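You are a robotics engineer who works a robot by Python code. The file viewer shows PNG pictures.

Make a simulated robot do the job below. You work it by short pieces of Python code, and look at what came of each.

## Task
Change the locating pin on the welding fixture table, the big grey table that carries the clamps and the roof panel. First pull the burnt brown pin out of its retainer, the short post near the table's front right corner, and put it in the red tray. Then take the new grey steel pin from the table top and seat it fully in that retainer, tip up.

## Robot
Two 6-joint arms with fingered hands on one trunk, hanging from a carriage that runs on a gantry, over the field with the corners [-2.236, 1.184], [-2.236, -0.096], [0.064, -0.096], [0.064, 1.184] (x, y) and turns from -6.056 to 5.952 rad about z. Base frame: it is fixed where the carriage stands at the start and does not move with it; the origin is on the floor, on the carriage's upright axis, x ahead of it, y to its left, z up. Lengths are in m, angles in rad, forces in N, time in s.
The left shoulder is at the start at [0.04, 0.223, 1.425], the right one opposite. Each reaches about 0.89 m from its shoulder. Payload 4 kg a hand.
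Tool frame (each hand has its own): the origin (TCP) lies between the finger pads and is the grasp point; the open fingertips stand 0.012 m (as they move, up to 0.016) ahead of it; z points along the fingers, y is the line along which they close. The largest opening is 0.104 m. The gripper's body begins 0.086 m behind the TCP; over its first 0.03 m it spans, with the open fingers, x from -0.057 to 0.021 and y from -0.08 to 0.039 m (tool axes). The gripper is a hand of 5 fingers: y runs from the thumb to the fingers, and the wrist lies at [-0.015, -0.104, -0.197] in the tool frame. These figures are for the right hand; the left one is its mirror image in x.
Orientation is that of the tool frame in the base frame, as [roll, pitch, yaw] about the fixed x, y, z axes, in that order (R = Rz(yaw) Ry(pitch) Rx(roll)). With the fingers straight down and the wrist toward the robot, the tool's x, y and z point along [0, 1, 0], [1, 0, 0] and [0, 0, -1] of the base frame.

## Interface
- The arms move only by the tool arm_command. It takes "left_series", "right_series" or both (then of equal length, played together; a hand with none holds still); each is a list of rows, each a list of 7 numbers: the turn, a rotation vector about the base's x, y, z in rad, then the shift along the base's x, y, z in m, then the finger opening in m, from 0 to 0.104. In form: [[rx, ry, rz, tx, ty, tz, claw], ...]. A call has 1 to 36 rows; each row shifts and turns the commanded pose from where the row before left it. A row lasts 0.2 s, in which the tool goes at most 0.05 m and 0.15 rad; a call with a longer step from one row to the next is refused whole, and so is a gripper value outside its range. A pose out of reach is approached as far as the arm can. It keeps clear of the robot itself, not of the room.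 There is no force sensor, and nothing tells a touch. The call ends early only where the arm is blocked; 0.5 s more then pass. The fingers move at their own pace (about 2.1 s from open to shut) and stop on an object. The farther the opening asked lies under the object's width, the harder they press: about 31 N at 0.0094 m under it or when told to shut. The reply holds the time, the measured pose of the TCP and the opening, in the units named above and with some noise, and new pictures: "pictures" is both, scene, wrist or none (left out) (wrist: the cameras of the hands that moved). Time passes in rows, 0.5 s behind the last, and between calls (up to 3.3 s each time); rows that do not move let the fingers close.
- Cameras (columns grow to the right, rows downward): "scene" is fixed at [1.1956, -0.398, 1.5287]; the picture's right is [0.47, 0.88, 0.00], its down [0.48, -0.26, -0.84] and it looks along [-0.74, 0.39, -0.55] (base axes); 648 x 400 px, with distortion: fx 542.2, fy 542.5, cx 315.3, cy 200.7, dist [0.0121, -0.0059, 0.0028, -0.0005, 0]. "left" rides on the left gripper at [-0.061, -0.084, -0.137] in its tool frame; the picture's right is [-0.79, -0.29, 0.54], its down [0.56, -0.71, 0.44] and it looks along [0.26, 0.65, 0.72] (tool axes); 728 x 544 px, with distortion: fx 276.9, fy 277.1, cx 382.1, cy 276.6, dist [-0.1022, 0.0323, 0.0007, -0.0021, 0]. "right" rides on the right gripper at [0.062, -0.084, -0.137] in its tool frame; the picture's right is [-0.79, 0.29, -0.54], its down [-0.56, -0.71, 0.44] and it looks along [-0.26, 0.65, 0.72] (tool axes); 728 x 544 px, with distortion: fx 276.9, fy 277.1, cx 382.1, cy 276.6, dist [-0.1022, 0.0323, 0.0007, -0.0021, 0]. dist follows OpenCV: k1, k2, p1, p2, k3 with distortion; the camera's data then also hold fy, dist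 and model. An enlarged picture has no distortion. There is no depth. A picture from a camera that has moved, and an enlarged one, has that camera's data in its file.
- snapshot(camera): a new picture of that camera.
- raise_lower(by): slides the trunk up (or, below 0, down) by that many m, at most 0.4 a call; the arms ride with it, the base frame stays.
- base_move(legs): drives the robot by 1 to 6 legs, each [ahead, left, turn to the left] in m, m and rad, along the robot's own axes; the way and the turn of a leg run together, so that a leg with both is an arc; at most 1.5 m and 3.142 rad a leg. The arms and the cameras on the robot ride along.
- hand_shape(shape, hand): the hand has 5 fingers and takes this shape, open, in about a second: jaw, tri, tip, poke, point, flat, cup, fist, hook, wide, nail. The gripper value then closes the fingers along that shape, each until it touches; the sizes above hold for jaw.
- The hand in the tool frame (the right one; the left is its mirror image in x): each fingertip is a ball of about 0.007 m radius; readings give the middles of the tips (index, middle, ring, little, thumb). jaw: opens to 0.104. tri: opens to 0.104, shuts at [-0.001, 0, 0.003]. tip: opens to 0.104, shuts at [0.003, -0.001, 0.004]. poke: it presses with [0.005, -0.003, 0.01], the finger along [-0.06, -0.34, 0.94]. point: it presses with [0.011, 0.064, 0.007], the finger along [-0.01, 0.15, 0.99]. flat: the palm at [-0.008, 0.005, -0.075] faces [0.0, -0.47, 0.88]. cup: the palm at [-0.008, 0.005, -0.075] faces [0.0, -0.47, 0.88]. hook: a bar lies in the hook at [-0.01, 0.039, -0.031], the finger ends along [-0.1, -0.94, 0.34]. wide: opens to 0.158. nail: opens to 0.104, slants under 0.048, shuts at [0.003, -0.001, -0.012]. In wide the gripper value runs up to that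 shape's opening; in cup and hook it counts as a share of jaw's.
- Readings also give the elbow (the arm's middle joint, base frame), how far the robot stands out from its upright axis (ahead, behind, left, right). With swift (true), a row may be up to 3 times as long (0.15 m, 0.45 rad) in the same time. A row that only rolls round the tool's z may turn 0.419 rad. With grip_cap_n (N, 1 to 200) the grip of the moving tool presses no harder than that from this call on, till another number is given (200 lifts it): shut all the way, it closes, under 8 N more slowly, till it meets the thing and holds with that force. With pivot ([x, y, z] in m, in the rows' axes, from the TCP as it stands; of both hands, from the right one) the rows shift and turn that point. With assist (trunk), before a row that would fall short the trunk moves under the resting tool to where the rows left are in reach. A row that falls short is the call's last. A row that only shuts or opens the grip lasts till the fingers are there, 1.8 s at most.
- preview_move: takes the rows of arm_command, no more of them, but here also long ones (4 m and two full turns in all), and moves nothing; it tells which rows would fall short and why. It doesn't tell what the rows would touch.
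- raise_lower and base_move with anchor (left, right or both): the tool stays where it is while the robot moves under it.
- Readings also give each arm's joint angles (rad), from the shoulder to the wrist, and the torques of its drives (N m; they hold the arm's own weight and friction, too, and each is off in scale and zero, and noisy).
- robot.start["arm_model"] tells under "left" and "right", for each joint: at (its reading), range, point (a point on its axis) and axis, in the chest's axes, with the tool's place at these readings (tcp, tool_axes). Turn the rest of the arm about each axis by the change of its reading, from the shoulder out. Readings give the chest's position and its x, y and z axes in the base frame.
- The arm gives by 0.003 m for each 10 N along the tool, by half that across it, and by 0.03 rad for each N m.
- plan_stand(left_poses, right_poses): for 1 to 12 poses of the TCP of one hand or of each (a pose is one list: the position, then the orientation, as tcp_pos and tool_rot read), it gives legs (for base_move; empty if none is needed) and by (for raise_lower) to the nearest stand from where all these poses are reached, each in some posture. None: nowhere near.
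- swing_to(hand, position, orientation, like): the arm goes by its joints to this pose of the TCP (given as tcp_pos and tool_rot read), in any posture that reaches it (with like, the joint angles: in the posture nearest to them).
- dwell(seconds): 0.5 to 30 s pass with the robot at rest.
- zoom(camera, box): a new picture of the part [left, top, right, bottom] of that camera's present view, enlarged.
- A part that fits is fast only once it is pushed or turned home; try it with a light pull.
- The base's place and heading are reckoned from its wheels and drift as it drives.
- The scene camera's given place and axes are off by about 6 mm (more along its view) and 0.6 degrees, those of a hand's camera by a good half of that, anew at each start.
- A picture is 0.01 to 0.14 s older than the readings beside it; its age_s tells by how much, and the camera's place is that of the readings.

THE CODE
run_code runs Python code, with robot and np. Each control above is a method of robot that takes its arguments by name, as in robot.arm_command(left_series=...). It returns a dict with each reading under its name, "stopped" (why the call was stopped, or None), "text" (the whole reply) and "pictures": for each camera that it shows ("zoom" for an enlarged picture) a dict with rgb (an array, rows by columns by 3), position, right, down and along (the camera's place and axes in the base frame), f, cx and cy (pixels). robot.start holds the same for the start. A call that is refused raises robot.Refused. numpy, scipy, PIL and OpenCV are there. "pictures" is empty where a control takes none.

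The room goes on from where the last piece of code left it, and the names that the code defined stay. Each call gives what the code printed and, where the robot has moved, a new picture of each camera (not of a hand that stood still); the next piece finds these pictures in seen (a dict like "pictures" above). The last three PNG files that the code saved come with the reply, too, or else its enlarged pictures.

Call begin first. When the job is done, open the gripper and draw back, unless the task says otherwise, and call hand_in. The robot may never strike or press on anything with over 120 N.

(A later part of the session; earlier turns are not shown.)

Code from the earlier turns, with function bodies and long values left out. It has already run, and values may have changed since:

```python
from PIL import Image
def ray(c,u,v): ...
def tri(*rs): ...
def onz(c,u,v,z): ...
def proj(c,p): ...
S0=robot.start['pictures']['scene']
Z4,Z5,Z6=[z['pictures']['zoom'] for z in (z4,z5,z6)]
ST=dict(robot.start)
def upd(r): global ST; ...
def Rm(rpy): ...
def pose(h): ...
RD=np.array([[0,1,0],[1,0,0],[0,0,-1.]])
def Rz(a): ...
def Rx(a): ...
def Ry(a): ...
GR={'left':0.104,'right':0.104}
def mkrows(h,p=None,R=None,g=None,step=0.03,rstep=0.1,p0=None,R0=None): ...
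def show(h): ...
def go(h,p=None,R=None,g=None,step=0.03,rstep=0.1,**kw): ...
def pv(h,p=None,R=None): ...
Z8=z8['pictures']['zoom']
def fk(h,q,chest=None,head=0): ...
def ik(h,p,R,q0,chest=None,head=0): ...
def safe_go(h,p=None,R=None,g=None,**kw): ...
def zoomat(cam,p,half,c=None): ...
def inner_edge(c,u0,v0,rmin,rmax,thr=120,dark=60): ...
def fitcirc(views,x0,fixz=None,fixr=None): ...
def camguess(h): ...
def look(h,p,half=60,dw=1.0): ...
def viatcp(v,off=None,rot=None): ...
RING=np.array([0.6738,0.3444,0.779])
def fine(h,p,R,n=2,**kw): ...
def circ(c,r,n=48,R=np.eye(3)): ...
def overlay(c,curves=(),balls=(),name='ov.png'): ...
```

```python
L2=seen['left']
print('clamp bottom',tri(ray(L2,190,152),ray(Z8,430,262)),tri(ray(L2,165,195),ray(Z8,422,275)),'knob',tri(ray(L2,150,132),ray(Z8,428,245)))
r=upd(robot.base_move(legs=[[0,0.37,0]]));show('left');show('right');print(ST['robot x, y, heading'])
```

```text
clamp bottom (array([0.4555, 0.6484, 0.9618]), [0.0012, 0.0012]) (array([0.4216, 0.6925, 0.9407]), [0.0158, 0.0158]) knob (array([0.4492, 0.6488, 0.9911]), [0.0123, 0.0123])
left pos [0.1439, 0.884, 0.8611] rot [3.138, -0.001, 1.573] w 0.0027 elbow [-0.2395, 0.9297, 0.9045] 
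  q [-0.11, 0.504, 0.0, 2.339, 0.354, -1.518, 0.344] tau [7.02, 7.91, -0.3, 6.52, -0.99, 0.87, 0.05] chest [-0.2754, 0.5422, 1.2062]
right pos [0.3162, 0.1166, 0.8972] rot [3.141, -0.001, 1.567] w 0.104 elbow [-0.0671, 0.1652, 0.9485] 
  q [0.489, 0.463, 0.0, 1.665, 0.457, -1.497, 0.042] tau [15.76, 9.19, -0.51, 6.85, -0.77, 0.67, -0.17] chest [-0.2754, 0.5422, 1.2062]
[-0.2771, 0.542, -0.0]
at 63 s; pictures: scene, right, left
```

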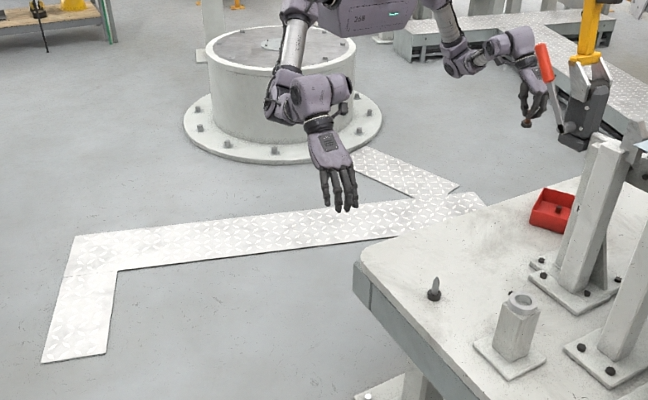

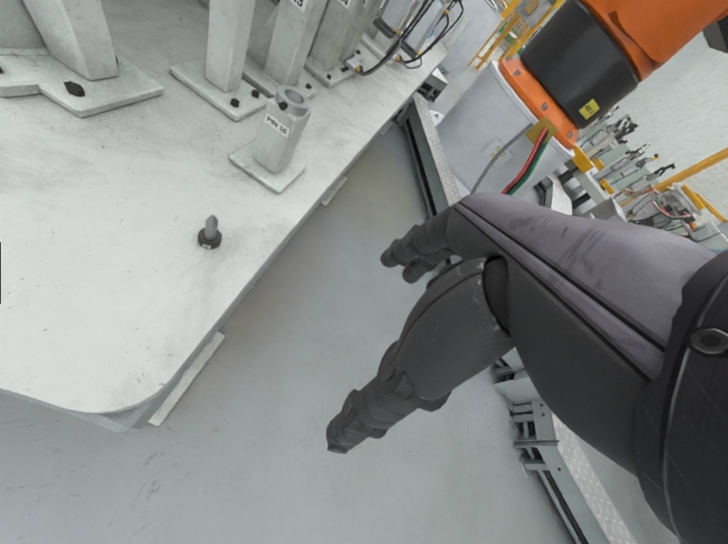

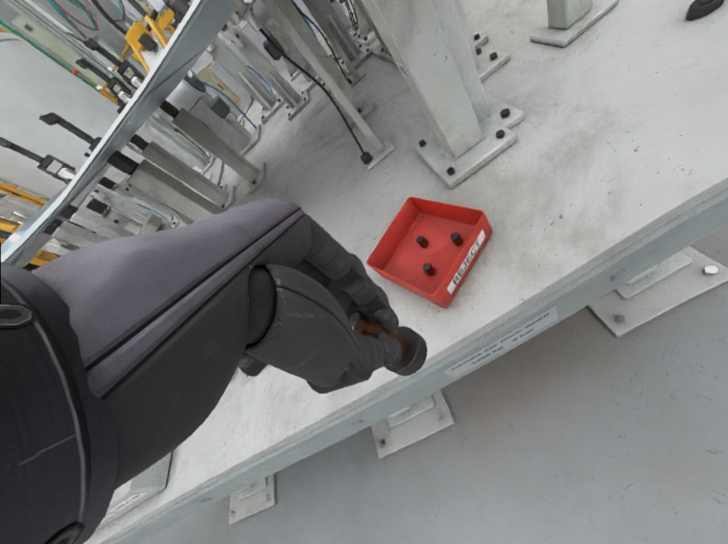

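```python
L3=seen['left']
T1=robot.zoom(camera='left',box=[350,185,510,315])['pictures']['zoom']
T2=robot.zoom(camera='left',box=[430,290,570,395])['pictures']['zoom']
def planeof(c,a,b):
    o,d1=ray(c,*a);_,d2=ray(c,*b);n=np.cross(d1,d2);return o,n/np.linalg.norm(n)
o,n=planeof(S0,(630,147),(648,150))
for uv in [(10,258),(100,160),(170,85),(228,10)]:
    o,d=ray(L3,*uv);print('panel',[ (o+d*(x-o[0])/d[0]).round(3) for x in (0.5,0.6,0.7)])
print(tri(ray(L2,88,155),ray(Z8,607,286)))
```

```text
panel [array([0.5  , 1.359, 1.036]), array([0.6  , 1.481, 1.045]), array([0.7  , 1.602, 1.054])]
panel [array([0.5  , 1.122, 1.024]), array([0.6  , 1.19 , 1.031]), array([0.7  , 1.257, 1.038])]
panel [array([0.5  , 0.976, 1.015]), array([0.6  , 1.011, 1.019]), array([0.7  , 1.046, 1.023])]
panel [array([0.5  , 0.865, 1.015]), array([0.6  , 0.874, 1.019]), array([0.7  , 0.884, 1.024])]
(array([0.5486, 0.7725, 0.9991]), [0.044, 0.044])
at 63 s; pictures: 118_zoom.png, 119_zoom.png
```

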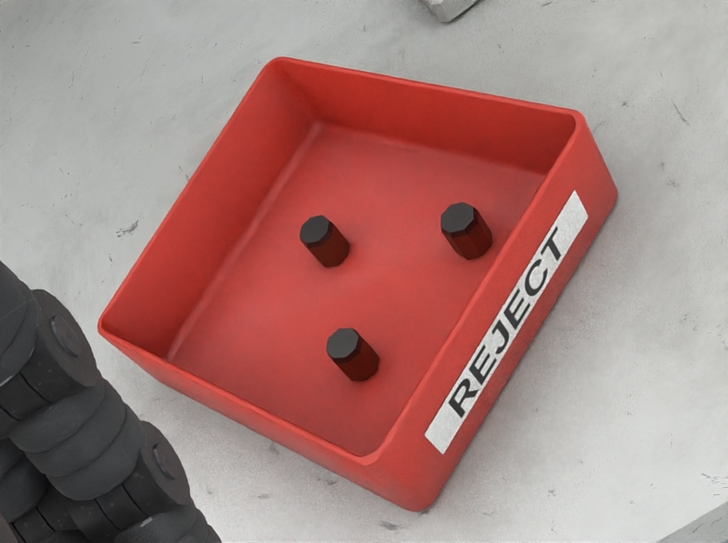

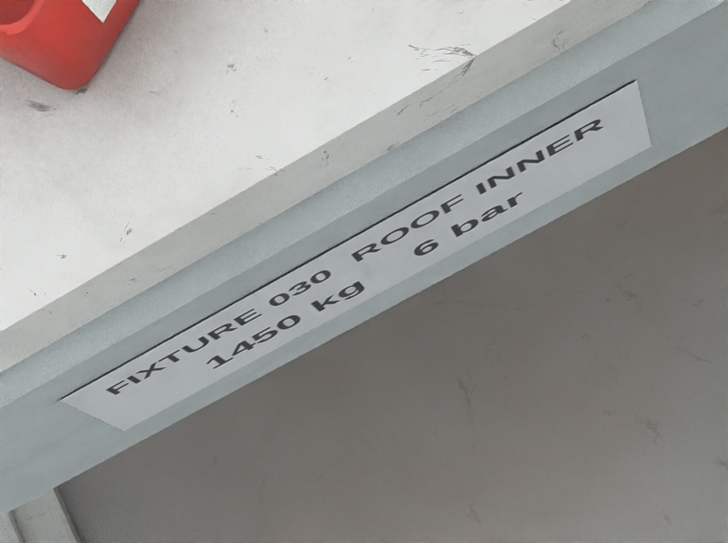

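```python
for a,b in [((278,58),(336,61)),((580,112),(442,257)),((372,463),(286,497)),((99,325),(203,267))]:
    print('rim',tri(ray(T1,*a),ray(Z6,*b)),onz(T1,*a,0.658))
for a,b in [((316,231),(347,206)),((457,217),(409,248)),((343,343),(334,328))]:
    print('stub',tri(ray(T1,*a),ray(Z6,*b)),onz(T1,*a,0.64))
for a,b in [((333,253),(369,204)),((318,122),(362,112)),((425,510),(365,478)),((618,200),(503,245))]:
    print('floor',tri(ray(T1,*a),ray(Z6,*b)))
```

```text
rim (array([0.4734, 0.8311, 0.671 ]), [0.0005, 0.0005]) [0.4892 0.8312 0.658 ]
rim (array([0.3382, 0.7555, 0.6741]), [0.0016, 0.0016]) [0.3542 0.7525 0.658 ]
rim (array([0.2681, 0.8812, 0.6708]), [0.001, 0.001]) [0.2753 0.883  0.658 ]
rim (array([0.4002, 0.9566, 0.6721]), [0.0006, 0.0006]) [0.416  0.9629 0.658 ]
stub (array([0.3991, 0.8593, 0.6427]), [0.0003, 0.0003]) [0.4013 0.8595 0.64  ]
stub (array([0.3589, 0.8092, 0.6435]), [0.0, 0.0]) [0.3619 0.8091 0.64  ]
stub (array([0.3391, 0.873 , 0.6439]), [0.0004, 0.0004]) [0.3418 0.8734 0.64  ]
floor (array([0.4002, 0.8601, 0.6244]), [0.0007, 0.0007])
floor (array([0.444 , 0.8327, 0.6514]), [0.0001, 0.0001])
floor (array([0.2688, 0.8805, 0.6205]), [0.0004, 0.0004])
floor (array([0.3407, 0.7575, 0.621 ]), [0.0019, 0.0019])
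at 63 s; pictures: none, as the robot has not moved
```

```python
r=upd(robot.base_move(legs=[[0.2,0,0]]));show('left');print(ST['robot x, y, heading'])
r=safe_go('left',[0.373,0.894,0.73],RD,step=0.015)
T3=look('left',[0.37,0.87,0.64],150,0.5)
```

```text
left pos [0.3392, 0.883, 0.8595] rot [3.138, -0.001, 1.575] w 0.0027 elbow [-0.0429, 0.9322, 0.9031] 
  q [-0.11, 0.504, 0.0, 2.339, 0.354, -1.518, 0.344] tau [7.18, 7.81, -0.1, 6.34, -1.05, 0.73, -0.03] chest [-0.0789, 0.5423, 1.2048]
[-0.0825, 0.5435, 0.002]
left pos [0.3746, 0.894, 0.7302] rot [3.138, 0.001, 1.575] w 0.0027 elbow [-0.041, 0.8676, 0.8743] 
  q [-0.099, 0.309, 0.0, 1.93, 0.241, -1.169, 0.119] tau [7.46, 5.76, -0.14, 8.16, -1.09, 0.77, 0.06] chest [-0.0788, 0.5423, 1.2048]
cam in tool [-0.061  -0.0826 -0.1367] [-0.6143 -0.8254 -2.4589]
at 68 s; pictures: scene, right, left, 124_zoom.png
```

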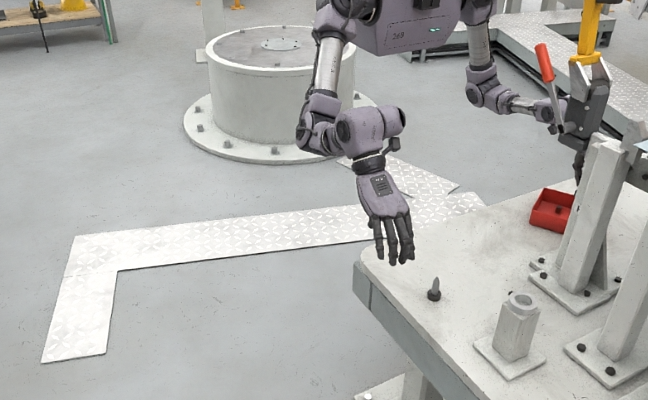

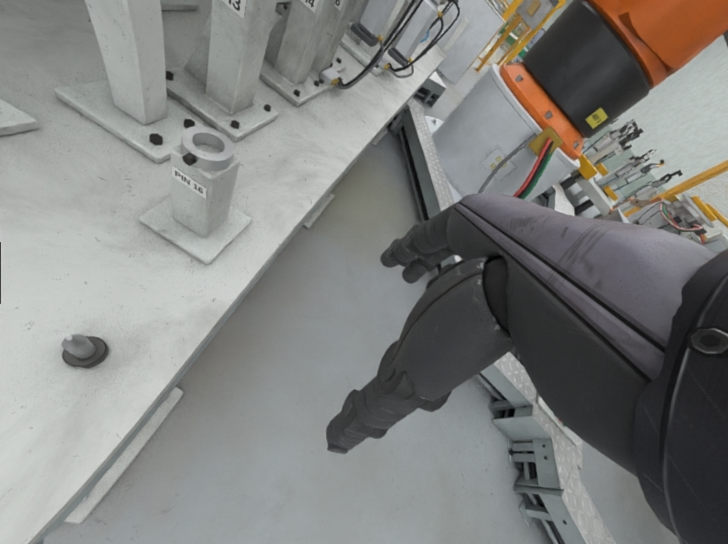

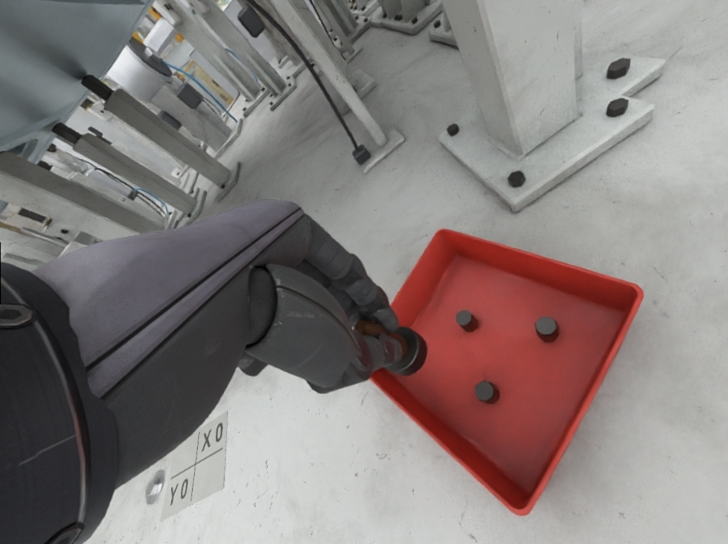

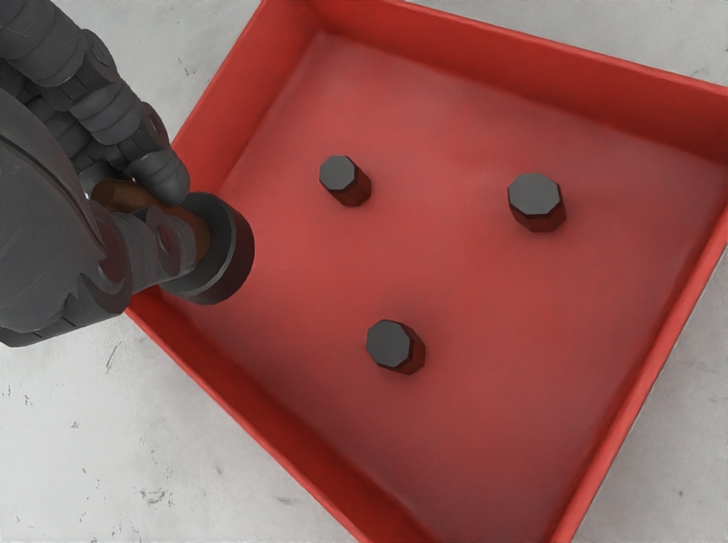

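```python
L4=seen['left']
for a,b in [((337,173),(316,231)),((534,194),(457,217)),((388,343),(343,343))]:
    print('stub',tri(ray(T3,*a),ray(T1,*b)),onz(T3,*a,0.643))
for a,b in [((440,230),(278,58)),((642,288),(580,112)),((522,514),(372,463))]:
    print('rim',tri(ray(L4,*a),ray(T1,*b)),onz(L4,*a,0.671))
print('stub foot',tri(ray(T3,354,190),ray(T1,333,253)),tri(ray(T3,405,353),ray(T1,361,364)))
P,Q=pose('left')
overlay(T3,[(circ([P[0]-0.001,P[1]+0.001,0.624],0.016),'lime'),(circ([P[0]-0.001,P[1]+0.001,P[2]-0.036],0.016),'cyan'),(circ([P[0]-0.001,P[1]+0.001,P[2]-0.022],0.015),'cyan')],name='ov1.png')
```

```text
stub (array([0.4011, 0.8593, 0.6402]), [0.0002, 0.0002]) [0.3997 0.8588 0.643 ]
stub (array([0.3588, 0.8089, 0.6438]), [0.0004, 0.0004]) [0.3591 0.8084 0.643 ]
stub (array([0.3397, 0.8728, 0.6426]), [0.0002, 0.0002]) [0.3396 0.8725 0.643 ]
rim (array([0.48  , 0.8321, 0.6651]), [0.0011, 0.0011]) [0.4743 0.8331 0.671 ]
rim (array([0.3405, 0.7556, 0.6739]), [0.0002, 0.0002]) [0.3413 0.7543 0.671 ]
rim (array([0.2685, 0.8808, 0.6685]), [0.0003, 0.0003]) [0.2687 0.8799 0.671 ]
stub foot (array([0.3982, 0.8591, 0.6255]), [0.0006, 0.0006]) (array([0.3381, 0.8726, 0.6265]), [0.0006, 0.0006])
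at 68 s; pictures: ov1.png
```

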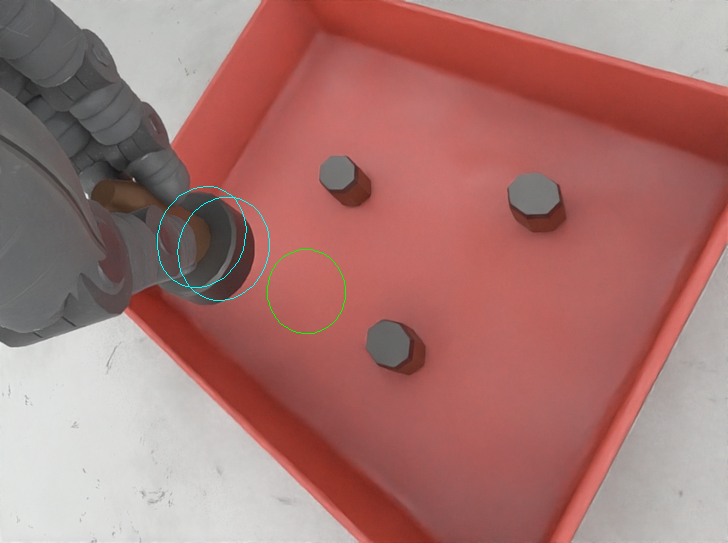

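```python
r=go('left',[0.375,0.892,0.675],RD,step=0.008)
r=go('left',[0.375,0.892,0.661],RD,step=0.003)
T4=look('left',[0.375,0.892,0.64],110,0.5);show('left')
```

```text
left pos [0.3749, 0.8907, 0.6743] rot [3.139, -0.002, 1.565] w 0.0027 elbow [-0.0424, 0.848, 0.8705] 
  q [-0.103, 0.255, 0.0, 1.77, 0.22, -1.014, 0.052] tau [7.22, 5.05, -0.31, 7.85, -1.08, 0.9, -0.01] chest [-0.0788, 0.5423, 1.2048]
left pos [0.3771, 0.8938, 0.6639] rot [-3.139, 0.001, 1.572] w 0.0029 elbow [-0.0383, 0.8514, 0.8723] 
  q [-0.093, 0.248, 0.0, 1.728, 0.222, -0.988, 0.045] tau [6.28, 5.03, -0.22, 6.4, -0.62, 0.38, -0.04] chest [-0.0786, 0.5425, 1.2048]
cam in tool [-0.0628 -0.0834 -0.1375] [-0.6095 -0.8244 -2.4581]
left pos [0.3771, 0.8939, 0.6639] rot [-3.141, 0.0, 1.572] w 0.0029 elbow [-0.0383, 0.8514, 0.8723] 
  q [-0.094, 0.248, 0.0, 1.728, 0.222, -0.986, 0.045] tau [5.87, 4.76, -0.25, 6.28, -0.73, 0.37, 0.0] chest [-0.0786, 0.5425, 1.2048]
at 72 s; pictures: scene, left, 129_zoom.png
```

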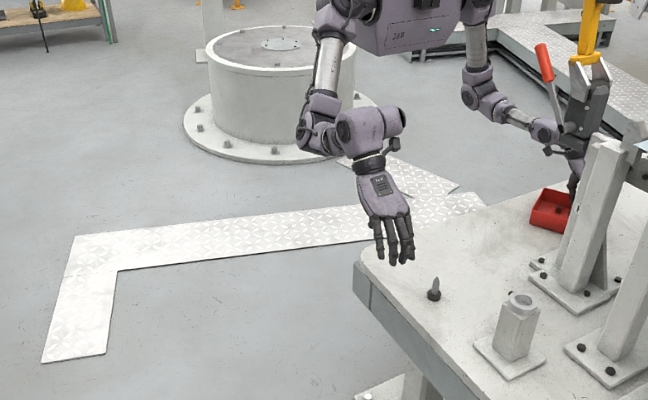

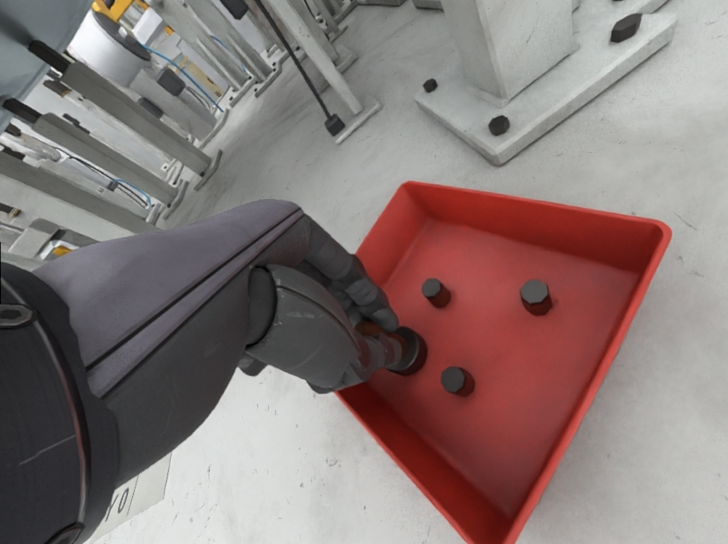

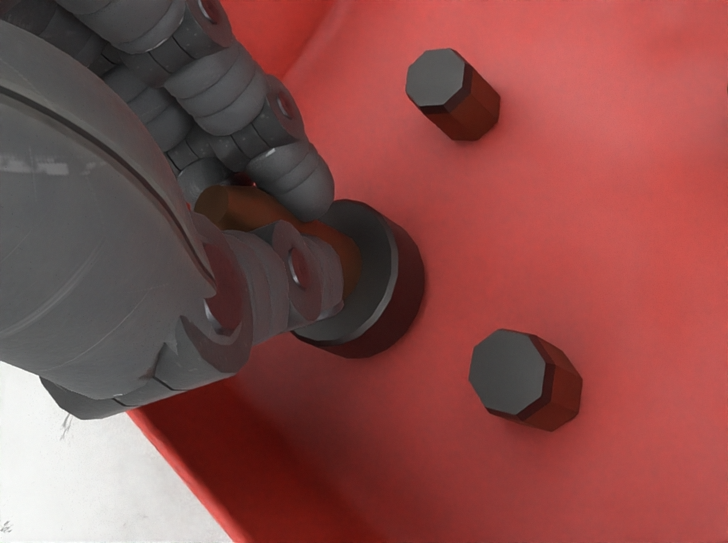

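```python
r=upd(robot.arm_command(left_series=[[0,0,0,0,0,0.0015,0.0]]+[[0,0,0,0,0,0,0.018]]*3+[[0,0,0,0,0,0,0.032]]*4));GR['left']=0.032;show('left');print(ST['left_fingertips'])
T5=look('left',[0.375,0.892,0.64],110,0.5)
r=upd(robot.arm_command(left_series=[[0,0,0,0,0,0.005,0.032]]*6+[[0,0,0,0,0,0.015,0.032]]*5));show('left')
T6=look('left',[0.375,0.892,0.64],110,0.5)
```

```text
left pos [0.3757, 0.8933, 0.6629] rot [-3.136, 0.001, 1.571] w 0.0326 elbow [-0.0383, 0.8514, 0.8723] 
  q [-0.094, 0.248, 0.0, 1.73, 0.222, -0.991, 0.045] tau [7.34, 5.13, -0.2, 7.37, -0.9, 0.7, 0.03] chest [-0.0788, 0.5424, 1.2048]
[[-0.0073, 0.0231, 0.0042], [0.0108, 0.024, 0.003], [0.0257, -0.0067, -0.0566], [0.0425, -0.0099, -0.062], [0.0, -0.0243, 0.0034]]
cam in tool [-0.0623 -0.0842 -0.1379] [-0.6136 -0.8262 -2.4592]
left pos [0.3746, 0.8921, 0.7692] rot [-3.136, 0.001, 1.571] w 0.0326 elbow [-0.0349, 0.8795, 0.882] 
  q [-0.077, 0.351, 0.0, 2.028, 0.274, -1.292, 0.159] tau [7.87, 5.67, -0.13, 6.87, -0.82, 0.68, -0.05] chest [-0.0788, 0.5425, 1.2047]
cam in tool [-0.0601 -0.0827 -0.1378] [-0.6118 -0.8269 -2.4587]
at 78 s; pictures: scene, left, 133_zoom.png, 136_zoom.png
```

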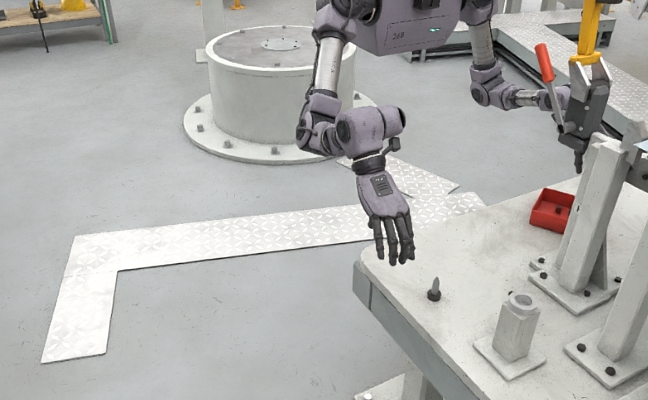

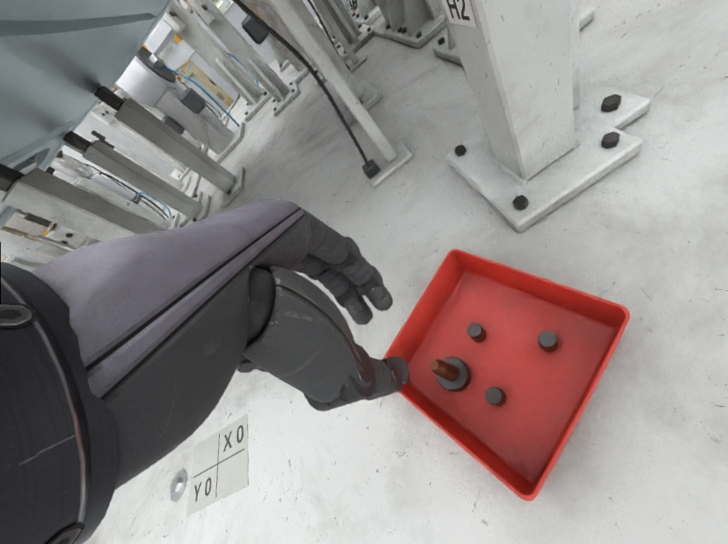

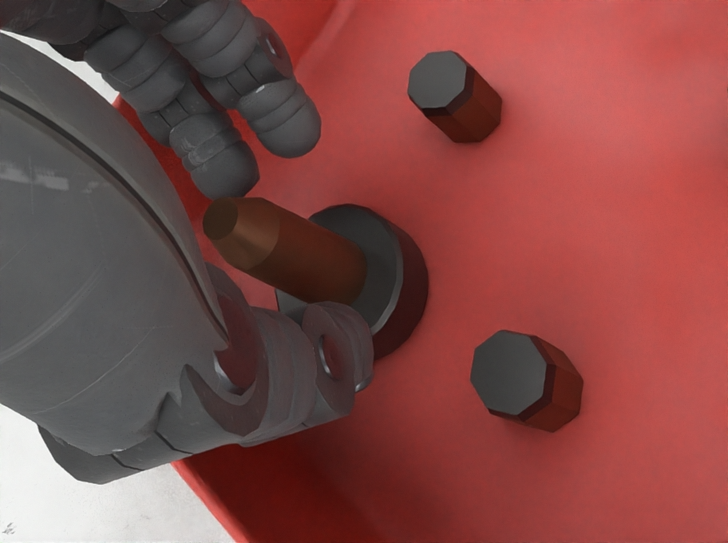

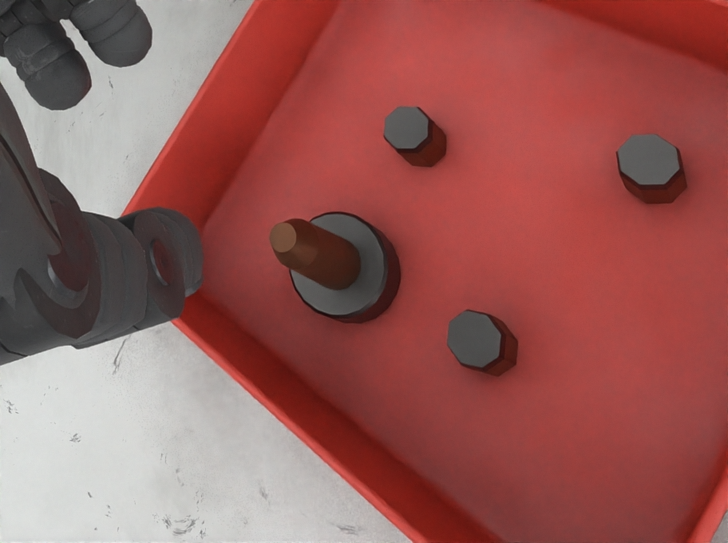

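```python
P,Q=pose('left')
r=safe_go('left',[0.345,0.884,0.85],RD,g=0.05)
r=upd(robot.base_move(legs=[[-0.2,0,0],[0,-0.57,0]]));show('left');print(ST['robot x, y, heading'])
r=upd(robot.base_move(legs=[[0.33,0,0]]));show('left');print(ST['robot x, y, heading'])
```

```text
left pos [0.343, 0.8858, 0.8494] rot [-3.14, -0.001, 1.573] w 0.0493 elbow [-0.0425, 0.9318, 0.9004] 
  q [-0.108, 0.494, 0.0, 2.304, 0.354, -1.494, 0.325] tau [6.99, 7.9, -0.33, 6.03, -0.89, 0.63, -0.04] chest [-0.0788, 0.5422, 1.2047]
left pos [0.1485, 0.3002, 0.8496] rot [-3.14, 0.0, 1.569] w 0.0492 elbow [-0.2371, 0.3416, 0.9017] 
  q [-0.108, 0.494, 0.0, 2.304, 0.356, -1.494, 0.325] tau [5.97, 7.38, -0.21, 6.14, -0.85, 0.78, 0.04] chest [-0.2747, -0.0423, 1.2065]
[-0.2721, -0.0455, -0.001]
left pos [0.4728, 0.2977, 0.8497] rot [-3.139, 0.0, 1.565] w 0.0492 elbow [0.0844, 0.3409, 0.8987] 
  q [-0.108, 0.494, 0.0, 2.304, 0.356, -1.494, 0.325] tau [6.68, 7.61, -0.21, 6.02, -0.95, 0.62, -0.03] chest [0.0469, -0.0431, 1.2052]
[0.049, -0.0451, -0.001]
at 86 s; pictures: scene, right, left
```

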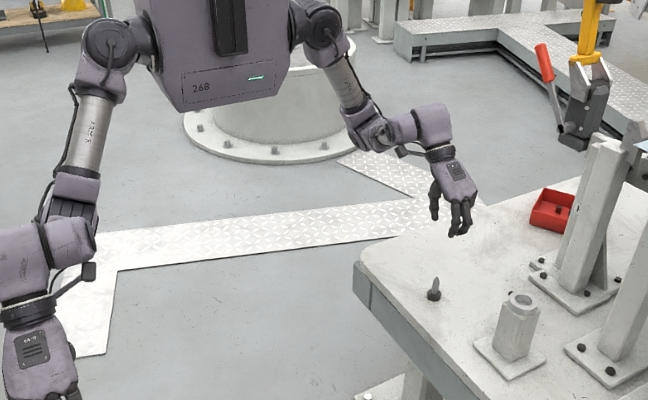

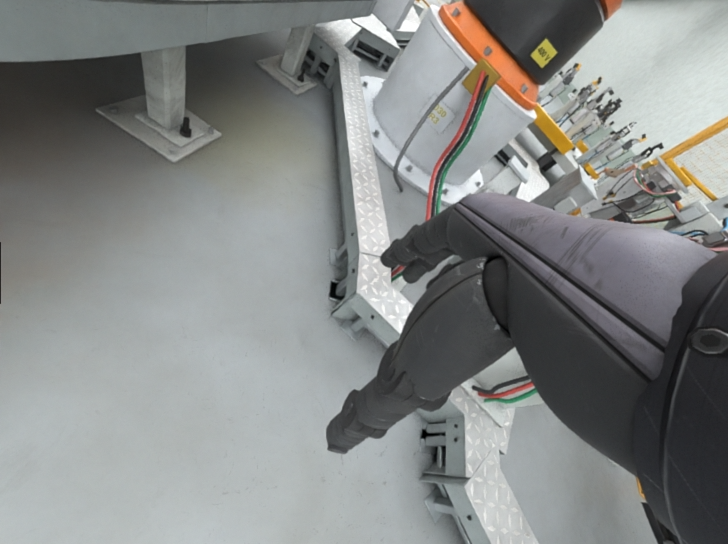

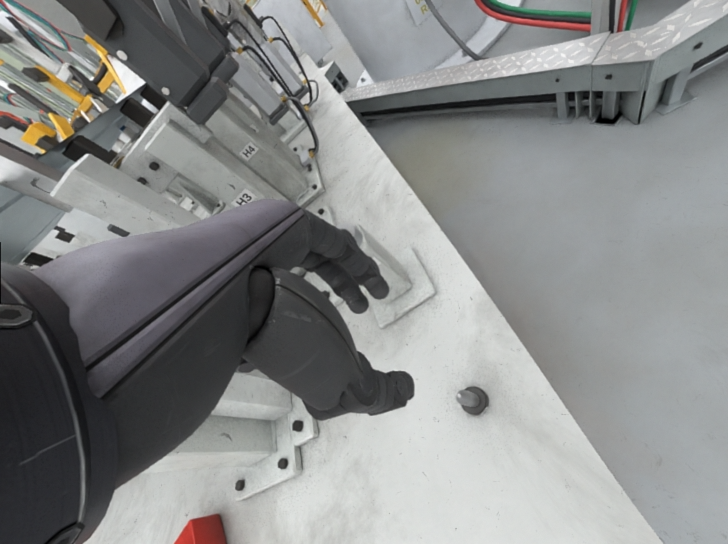

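```python
V=[]
r=safe_go('left',[0.50,0.33,0.87],RD)
for p in ([0.62,0.39,0.86],[0.675,0.345,0.85],[0.71,0.36,0.87]):
    r=safe_go('left',p,RD)
    if r is not None: V.append(look('left',RING,60))
```

```text
left pos [0.4987, 0.3304, 0.8699] rot [-3.134, -0.001, 1.575] w 0.0492 elbow [0.1102, 0.3872, 0.9355] 
  q [-0.038, 0.66, 0.0, 2.229, 0.497, -1.452, 0.394] tau [7.23, 9.33, -0.09, 5.84, -1.14, 0.76, 0.06] chest [0.0468, -0.0433, 1.2051]
left pos [0.6216, 0.3891, 0.8616] rot [3.135, 0.006, 1.566] w 0.0492 elbow [0.223, 0.3467, 0.9385] 
  q [0.365, 0.518, 0.0, 1.695, 0.508, -1.391, 0.065] tau [12.95, 8.7, -0.37, 6.7, -0.86, 0.81, 0.06] chest [0.0468, -0.0431, 1.2052]
cam in tool [-0.0614 -0.0843 -0.1346] [-0.6148 -0.8311 -2.4544]
left pos [0.6748, 0.3444, 0.8482] rot [-3.141, -0.003, 1.564] w 0.0492 elbow [0.2807, 0.2804, 0.9388] 
  q [0.527, 0.305, 0.0, 1.492, 0.309, -1.377, -0.024] tau [15.61, 6.32, -0.29, 7.16, -0.69, 0.82, 0.02] chest [0.0466, -0.0429, 1.2052]
cam in tool [-0.0633 -0.0839 -0.1368] [-0.6099 -0.8296 -2.4601]
left pos [0.7102, 0.3595, 0.8703] rot [-3.141, -0.001, 1.574] w 0.0492 elbow [0.3208, 0.2825, 0.969] 
  q [0.672, 0.304, 0.0, 1.318, 0.307, -1.356, -0.07] tau [17.94, 4.99, -0.04, 7.27, -0.64, 0.62, 0.02] chest [0.0468, -0.043, 1.2051]
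cam in tool [-0.06   -0.0837 -0.136 ] [-0.6105 -0.8288 -2.459 ]
at 94 s; pictures: scene, left, 148_zoom.png, 152_zoom.png, 156_zoom.png
```

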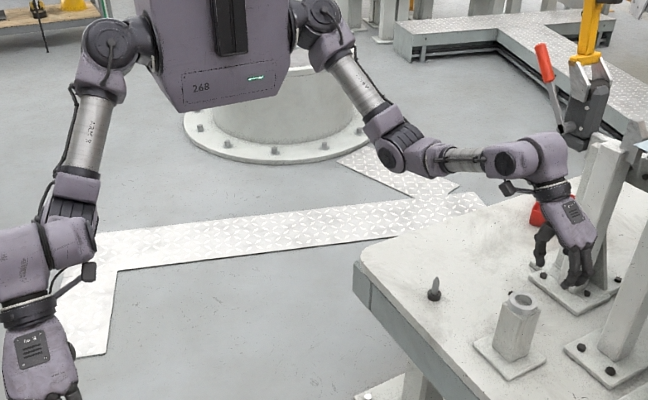

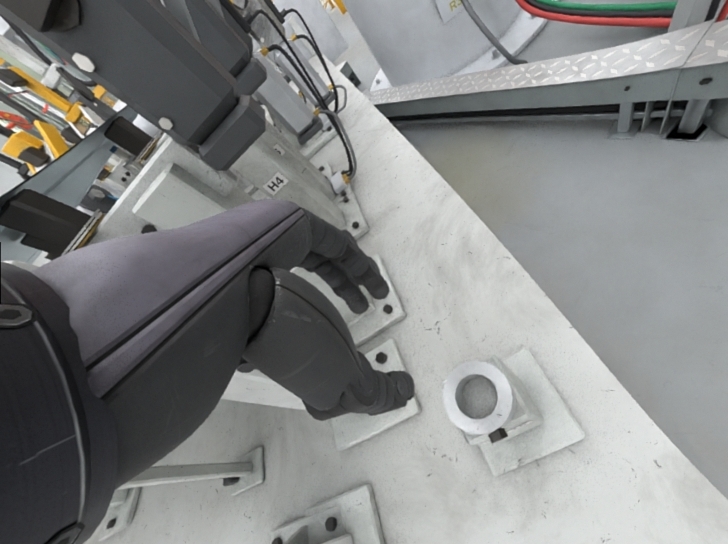

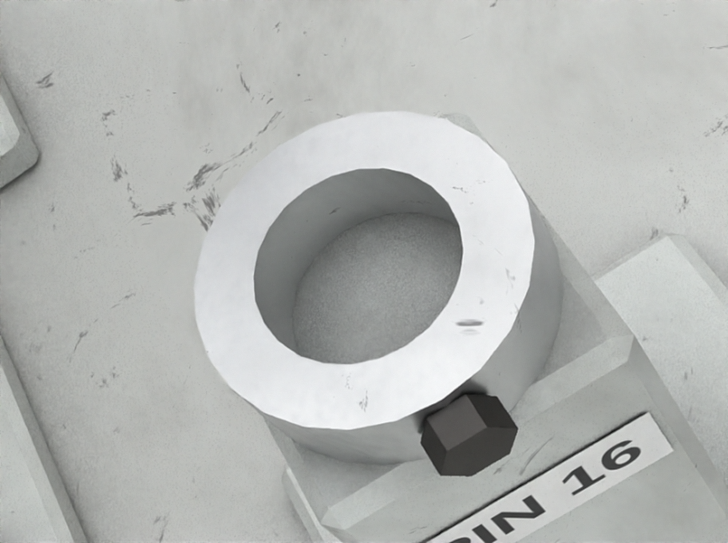

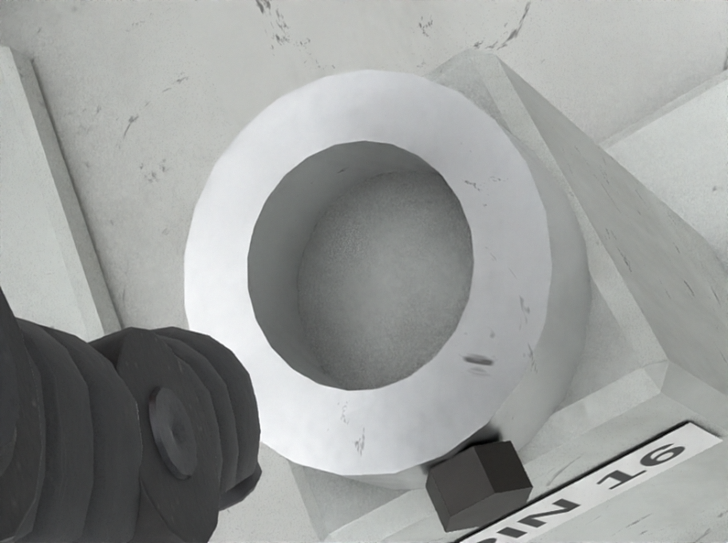

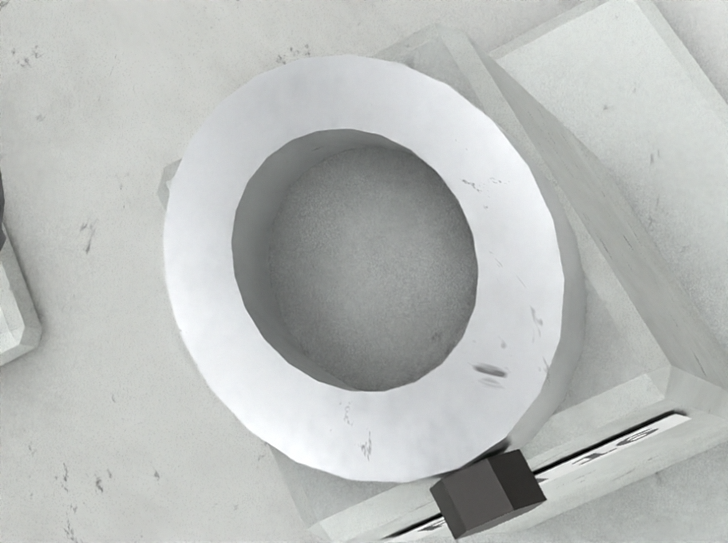

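```python
from scipy.ndimage import map_coordinates as mc, gaussian_filter
def edges(c,cen,r,w=15,sign=1,R=np.eye(3),amin=0,amax=2*np.pi,ming=2.0,n=100):
    g=gaussian_filter(c['rgb'].astype(float).mean(2),1.0);out=[];uc=proj(c,cen)
    for a in np.linspace(amin,amax,n,endpoint=False):
        e=R@np.array([np.cos(a),np.sin(a),0]);p=proj(c,cen+r*e);d=proj(c,cen+r*1.01*e)-p;d/=np.linalg.norm(d)
        t=np.arange(-w,w+.01,0.25);s=mc(g,[p[1]+t*d[1],p[0]+t*d[0]],order=1,mode='nearest');gr=np.gradient(s,0.25)*sign
        i=np.argmax(gr)
        if gr[i]>ming and 2<i<len(t)-3: out.append(p+t[i]*d)
    return np.array(out)
EV=[edges(v,RING,0.0165,22) for v in V]
for name,VV in (('given',V),('tcp',[viatcp(v) for v in V])):
    x,sd,n=fitcirc(list(zip(VV,EV)),[0.675,0.345,0.78,0.016],fixr=0.0165);print(name,x,sd,n)
    for c,e in zip(VV,EV): print('   ',fitcirc([(c,e)],x,fixz=0.779))
x=fitcirc([(V[0],EV[0])],x,fixz=0.779)[0]
print('depth',[ (z,np.hypot(*(onz(V[0],*uv,z)[:2]-x[:2]))) for uv in [(312,263),(400,213)] for z in (0.765,0.763,0.761)])
RV=V
G=[]
GP=np.array([0.46,0.315,0.635])
r=safe_go('left',[0.50,0.33,0.87],RD)
for p in ([0.43,0.36,0.74],[0.49,0.33,0.75]):
    r=safe_go('left',p,RD)
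    if r is not None: G.append(look('left',GP+[0,0,0.015],60))
```

```text
given [0.6751 0.3454 0.7774 0.0165] 0.0009534809370268794 300
    (array([0.6741, 0.3453, 0.779 , 0.0165]), 4.88633716093581e-05, 100)
    (array([0.6743, 0.3429, 0.779 , 0.0165]), 4.8437907424914374e-05, 100)
    (array([0.6747, 0.3462, 0.779 , 0.0165]), 5.0192109801032006e-05, 100)
tcp [0.6748 0.3444 0.7795 0.0165] 0.0001692044369230172 300
    (array([0.6752, 0.3444, 0.779 , 0.0166]), 4.700728286509201e-05, 100)
    (array([0.6747, 0.3445, 0.779 , 0.0165]), 4.7834249239982165e-05, 100)
    (array([0.675 , 0.3446, 0.779 , 0.0166]), 5.0332239161061356e-05, 100)
depth [(0.765, np.float64(0.01506148554317321)), (0.763, np.float64(0.01633274985467516)), (0.761, np.float64(0.017612997234235594)), (0.765, np.float64(0.015476116452190684)), (0.763, np.float64(0.016491361080652474)), (0.761, np.float64(0.017545324026122917))]
left pos [0.4993, 0.3352, 0.8692] rot [-3.141, -0.001, 1.574] w 0.0492 elbow [0.1054, 0.398, 0.9396] 
  q [-0.054, 0.689, 0.0, 2.227, 0.51, -1.422, 0.41] tau [7.03, 10.14, -0.3, 5.6, -0.96, 0.75, 0.03] chest [0.0467, -0.0428, 1.2052]
left pos [0.4273, 0.3575, 0.74] rot [-3.141, 0.001, 1.574] w 0.0492 elbow [0.0043, 0.3933, 0.9487] 
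  q [-0.433, 0.684, 0.0, 2.094, 0.37, -0.953, 0.407] tau [3.35, 9.74, -0.2, 6.35, -1.01, 0.6, 0.04] chest [0.0468, -0.0432, 1.2052]
cam in tool [-0.0623 -0.0838 -0.1365] [-0.6117 -0.8275 -2.4591]
left pos [0.4922, 0.3303, 0.7497] rot [-3.138, 0.0, 1.567] w 0.0492 elbow [0.0758, 0.3286, 0.8928] 
  q [-0.145, 0.45, 0.0, 1.993, 0.34, -1.175, 0.194] tau [6.02, 8.13, -0.15, 7.11, -0.88, 0.8, 0.06] chest [0.0471, -0.0433, 1.2052]
cam in tool [-0.0616 -0.0833 -0.1366] [-0.6123 -0.8304 -2.4574]
at 102 s; pictures: scene, left, 163_zoom.png, 167_zoom.png
```

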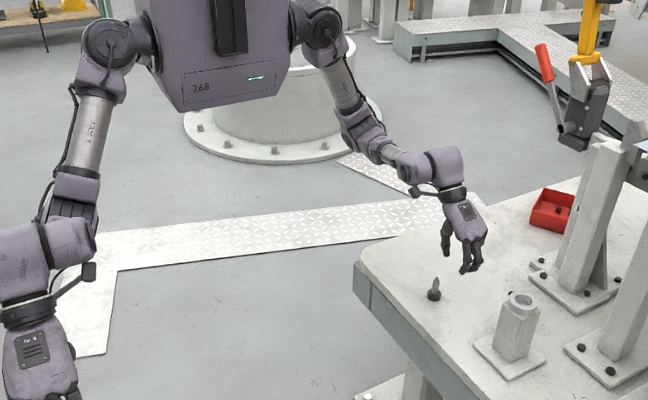

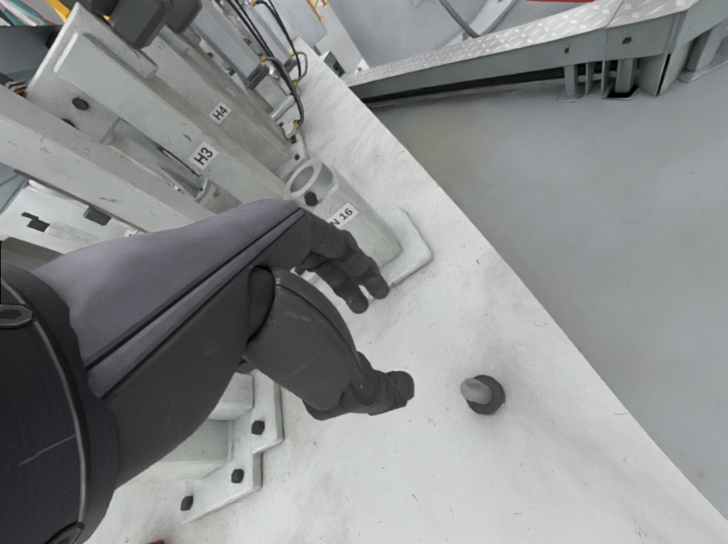

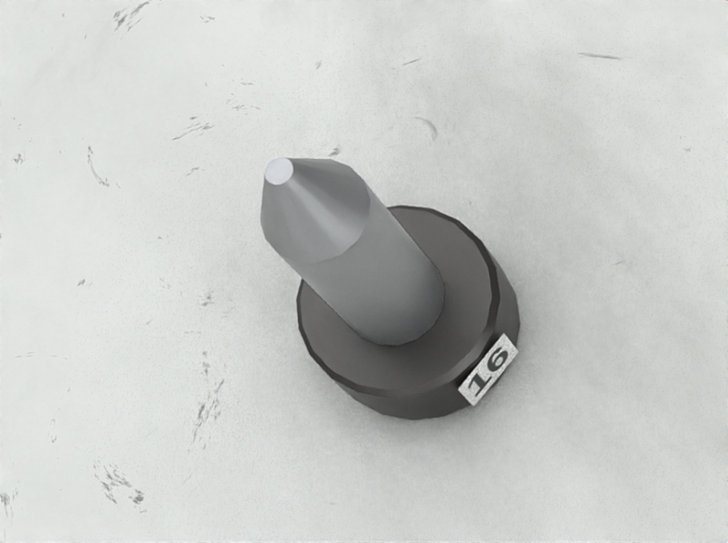

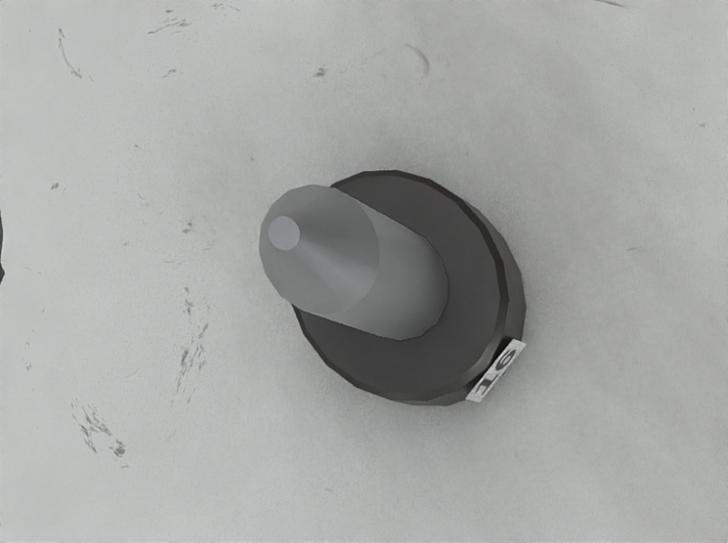

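```python
RING=np.array([0.675,0.3445,0.779])
GT=[viatcp(g) for g in G]
tip,_=tri(ray(GT[0],279,171),ray(GT[1],284,233));print(tip,_)
print(tri(ray(G[0],279,171),ray(G[1],284,233)))
# top outer edge of collar (far side silhouette), bottom edge (near side)
top=[[(298,300),(300,325),(395,207),(420,205),(445,213),(304,280)],[(335,186),(365,172),(398,170),(430,180),(297,320),(312,349)]]
bot=[[(380,413),(420,419),(450,413),(519,325),(516,300)],[(525,305),(520,275),(450,405),(523,330)]]
print('top',fitcirc(list(zip(GT,top)),[tip[0],tip[1],0.635,0.016]))
print('bot',fitcirc(list(zip(GT,bot)),[tip[0],tip[1],0.62,0.016],fixr=0.016))
cur=[(circ([tip[0],tip[1],z],r),'lime') for z,r in [(0.621,0.016),(0.634,0.016),(0.635,0.015),(0.635,0.008),(0.668,0.008),(0.681,0.002)]]
overlay(GT[0],cur,name='ov1.png');overlay(GT[1],cur,name='ov2.png')
```

```text
[0.4589 0.314  0.6872] [0.0003, 0.0003]
(array([0.4596, 0.3144, 0.6856]), [0.0002, 0.0002])
top (array([0.4587, 0.3139, 0.6365, 0.0159]), 0.00016277426447422098, 12)
bot (array([0.4589, 0.3141, 0.626 , 0.016 ]), 0.00019074584485202583, 9)
at 102 s; pictures: ov1.png, ov2.png
```

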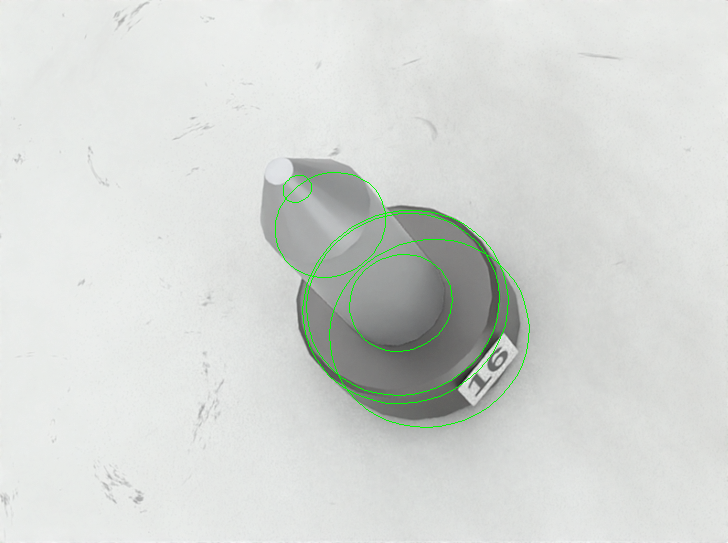

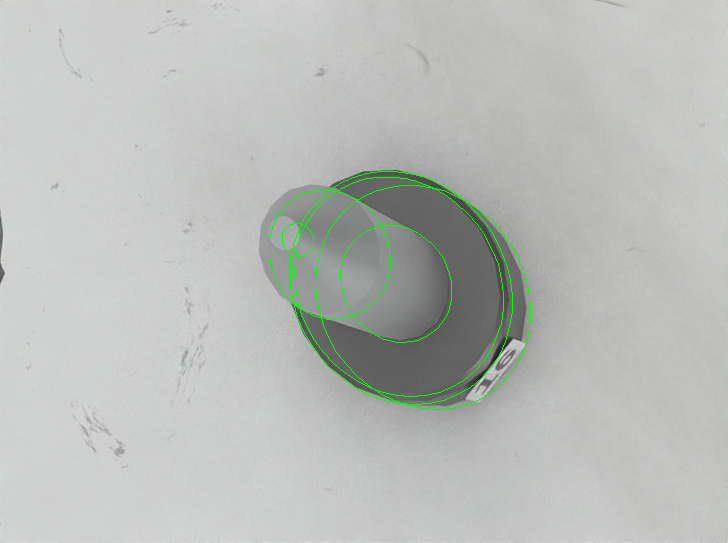

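```python
GP=np.array([0.4588,0.314,0.6235])
tgt=np.array([0.4583,0.3118,0.659])
r=safe_go('left',tgt+[0,0,0.06],RD,g=0.045)
fine('left',tgt+[0,0,0.05],RD,n=1)
r=go('left',tgt,RD,step=0.008)
fine('left',tgt,RD,n=2)
r=upd(robot.arm_command(left_series=[[0,0,0,0,0,0,0.028]]*4));GR['left']=0.028
D1=look('left',GP+[0,0,0.03],80,1.0);show('left');print(ST['left_fingertips'])
D2=look('scene',np.array([0.4678,0.3152,0.65]),40,0)
P,Q=pose('left');tips=[P+Q@np.array(t) for t in ST['left_fingertips']]
def pincurves(b,R=np.eye(3),col='lime'):
    return [(circ(np.array(b)+R[:,2]*z,r,R=R),col) for z,r in [(0.001,0.016),(0.013,0.016),(0.014,0.008),(0.05,0.008),(0.064,0.002)]]
overlay(viatcp(D1),pincurves(GP),[(t,0.007,'red') for t in tips],'ov1.png')
Image.fromarray(D2['rgb']).save('ov2.png')
```

```text
left pos [0.4595, 0.3103, 0.7173] rot [-3.139, 0.001, 1.567] w 0.0424 elbow [0.0453, 0.305, 0.8872] 
  q [-0.25, 0.37, 0.0, 2.011, 0.26, -1.096, 0.175] tau [5.42, 6.79, -0.24, 7.02, -0.88, 0.6, -0.01] chest [0.0468, -0.0431, 1.2052]
left pos [0.4592, 0.3132, 0.7079] rot [-3.14, 0.002, 1.575] w 0.0437 elbow [0.0375, 0.3045, 0.8864] 
  q [-0.253, 0.363, 0.0, 1.984, 0.253, -1.07, 0.173] tau [4.59, 6.77, -0.25, 6.89, -0.91, 0.75, 0.0] chest [0.0468, -0.0431, 1.2052]
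left pos [0.459, 0.3098, 0.6616] rot [3.134, -0.002, 1.574] w 0.0437 elbow [0.0418, 0.2771, 0.8798] 
  q [-0.248, 0.295, 0.0, 1.841, 0.22, -0.929, 0.106] tau [4.94, 5.23, -0.18, 7.29, -0.99, 0.66, 0.01] chest [0.0469, -0.0432, 1.2052]
left pos [0.4576, 0.3126, 0.6588] rot [-3.139, 0.003, 1.573] w 0.0437 elbow [0.0377, 0.2813, 0.8783] 
  q [-0.246, 0.3, 0.0, 1.833, 0.23, -0.934, 0.105] tau [5.01, 5.48, -0.16, 7.31, -0.9, 0.71, -0.01] chest [0.0468, -0.0431, 1.2052]
cam in tool [-0.0628 -0.0846 -0.1364] [-0.6114 -0.8263 -2.4609]
left pos [0.4576, 0.3126, 0.6588] rot [-3.14, 0.001, 1.573] w 0.0284 elbow [0.0377, 0.2813, 0.8783] 
  q [-0.246, 0.3, 0.0, 1.833, 0.23, -0.934, 0.105] tau [4.96, 5.74, -0.07, 7.27, -0.94, 0.72, 0.0] chest [0.0468, -0.0431, 1.2052]
[[-0.0065, 0.0207, 0.004], [0.0101, 0.0207, 0.0046], [0.0261, -0.0074, -0.0545], [0.0425, -0.0099, -0.062], [0.0004, -0.0215, 0.0029]]
at 111 s; pictures: scene, left, ov1.png, ov2.png
```

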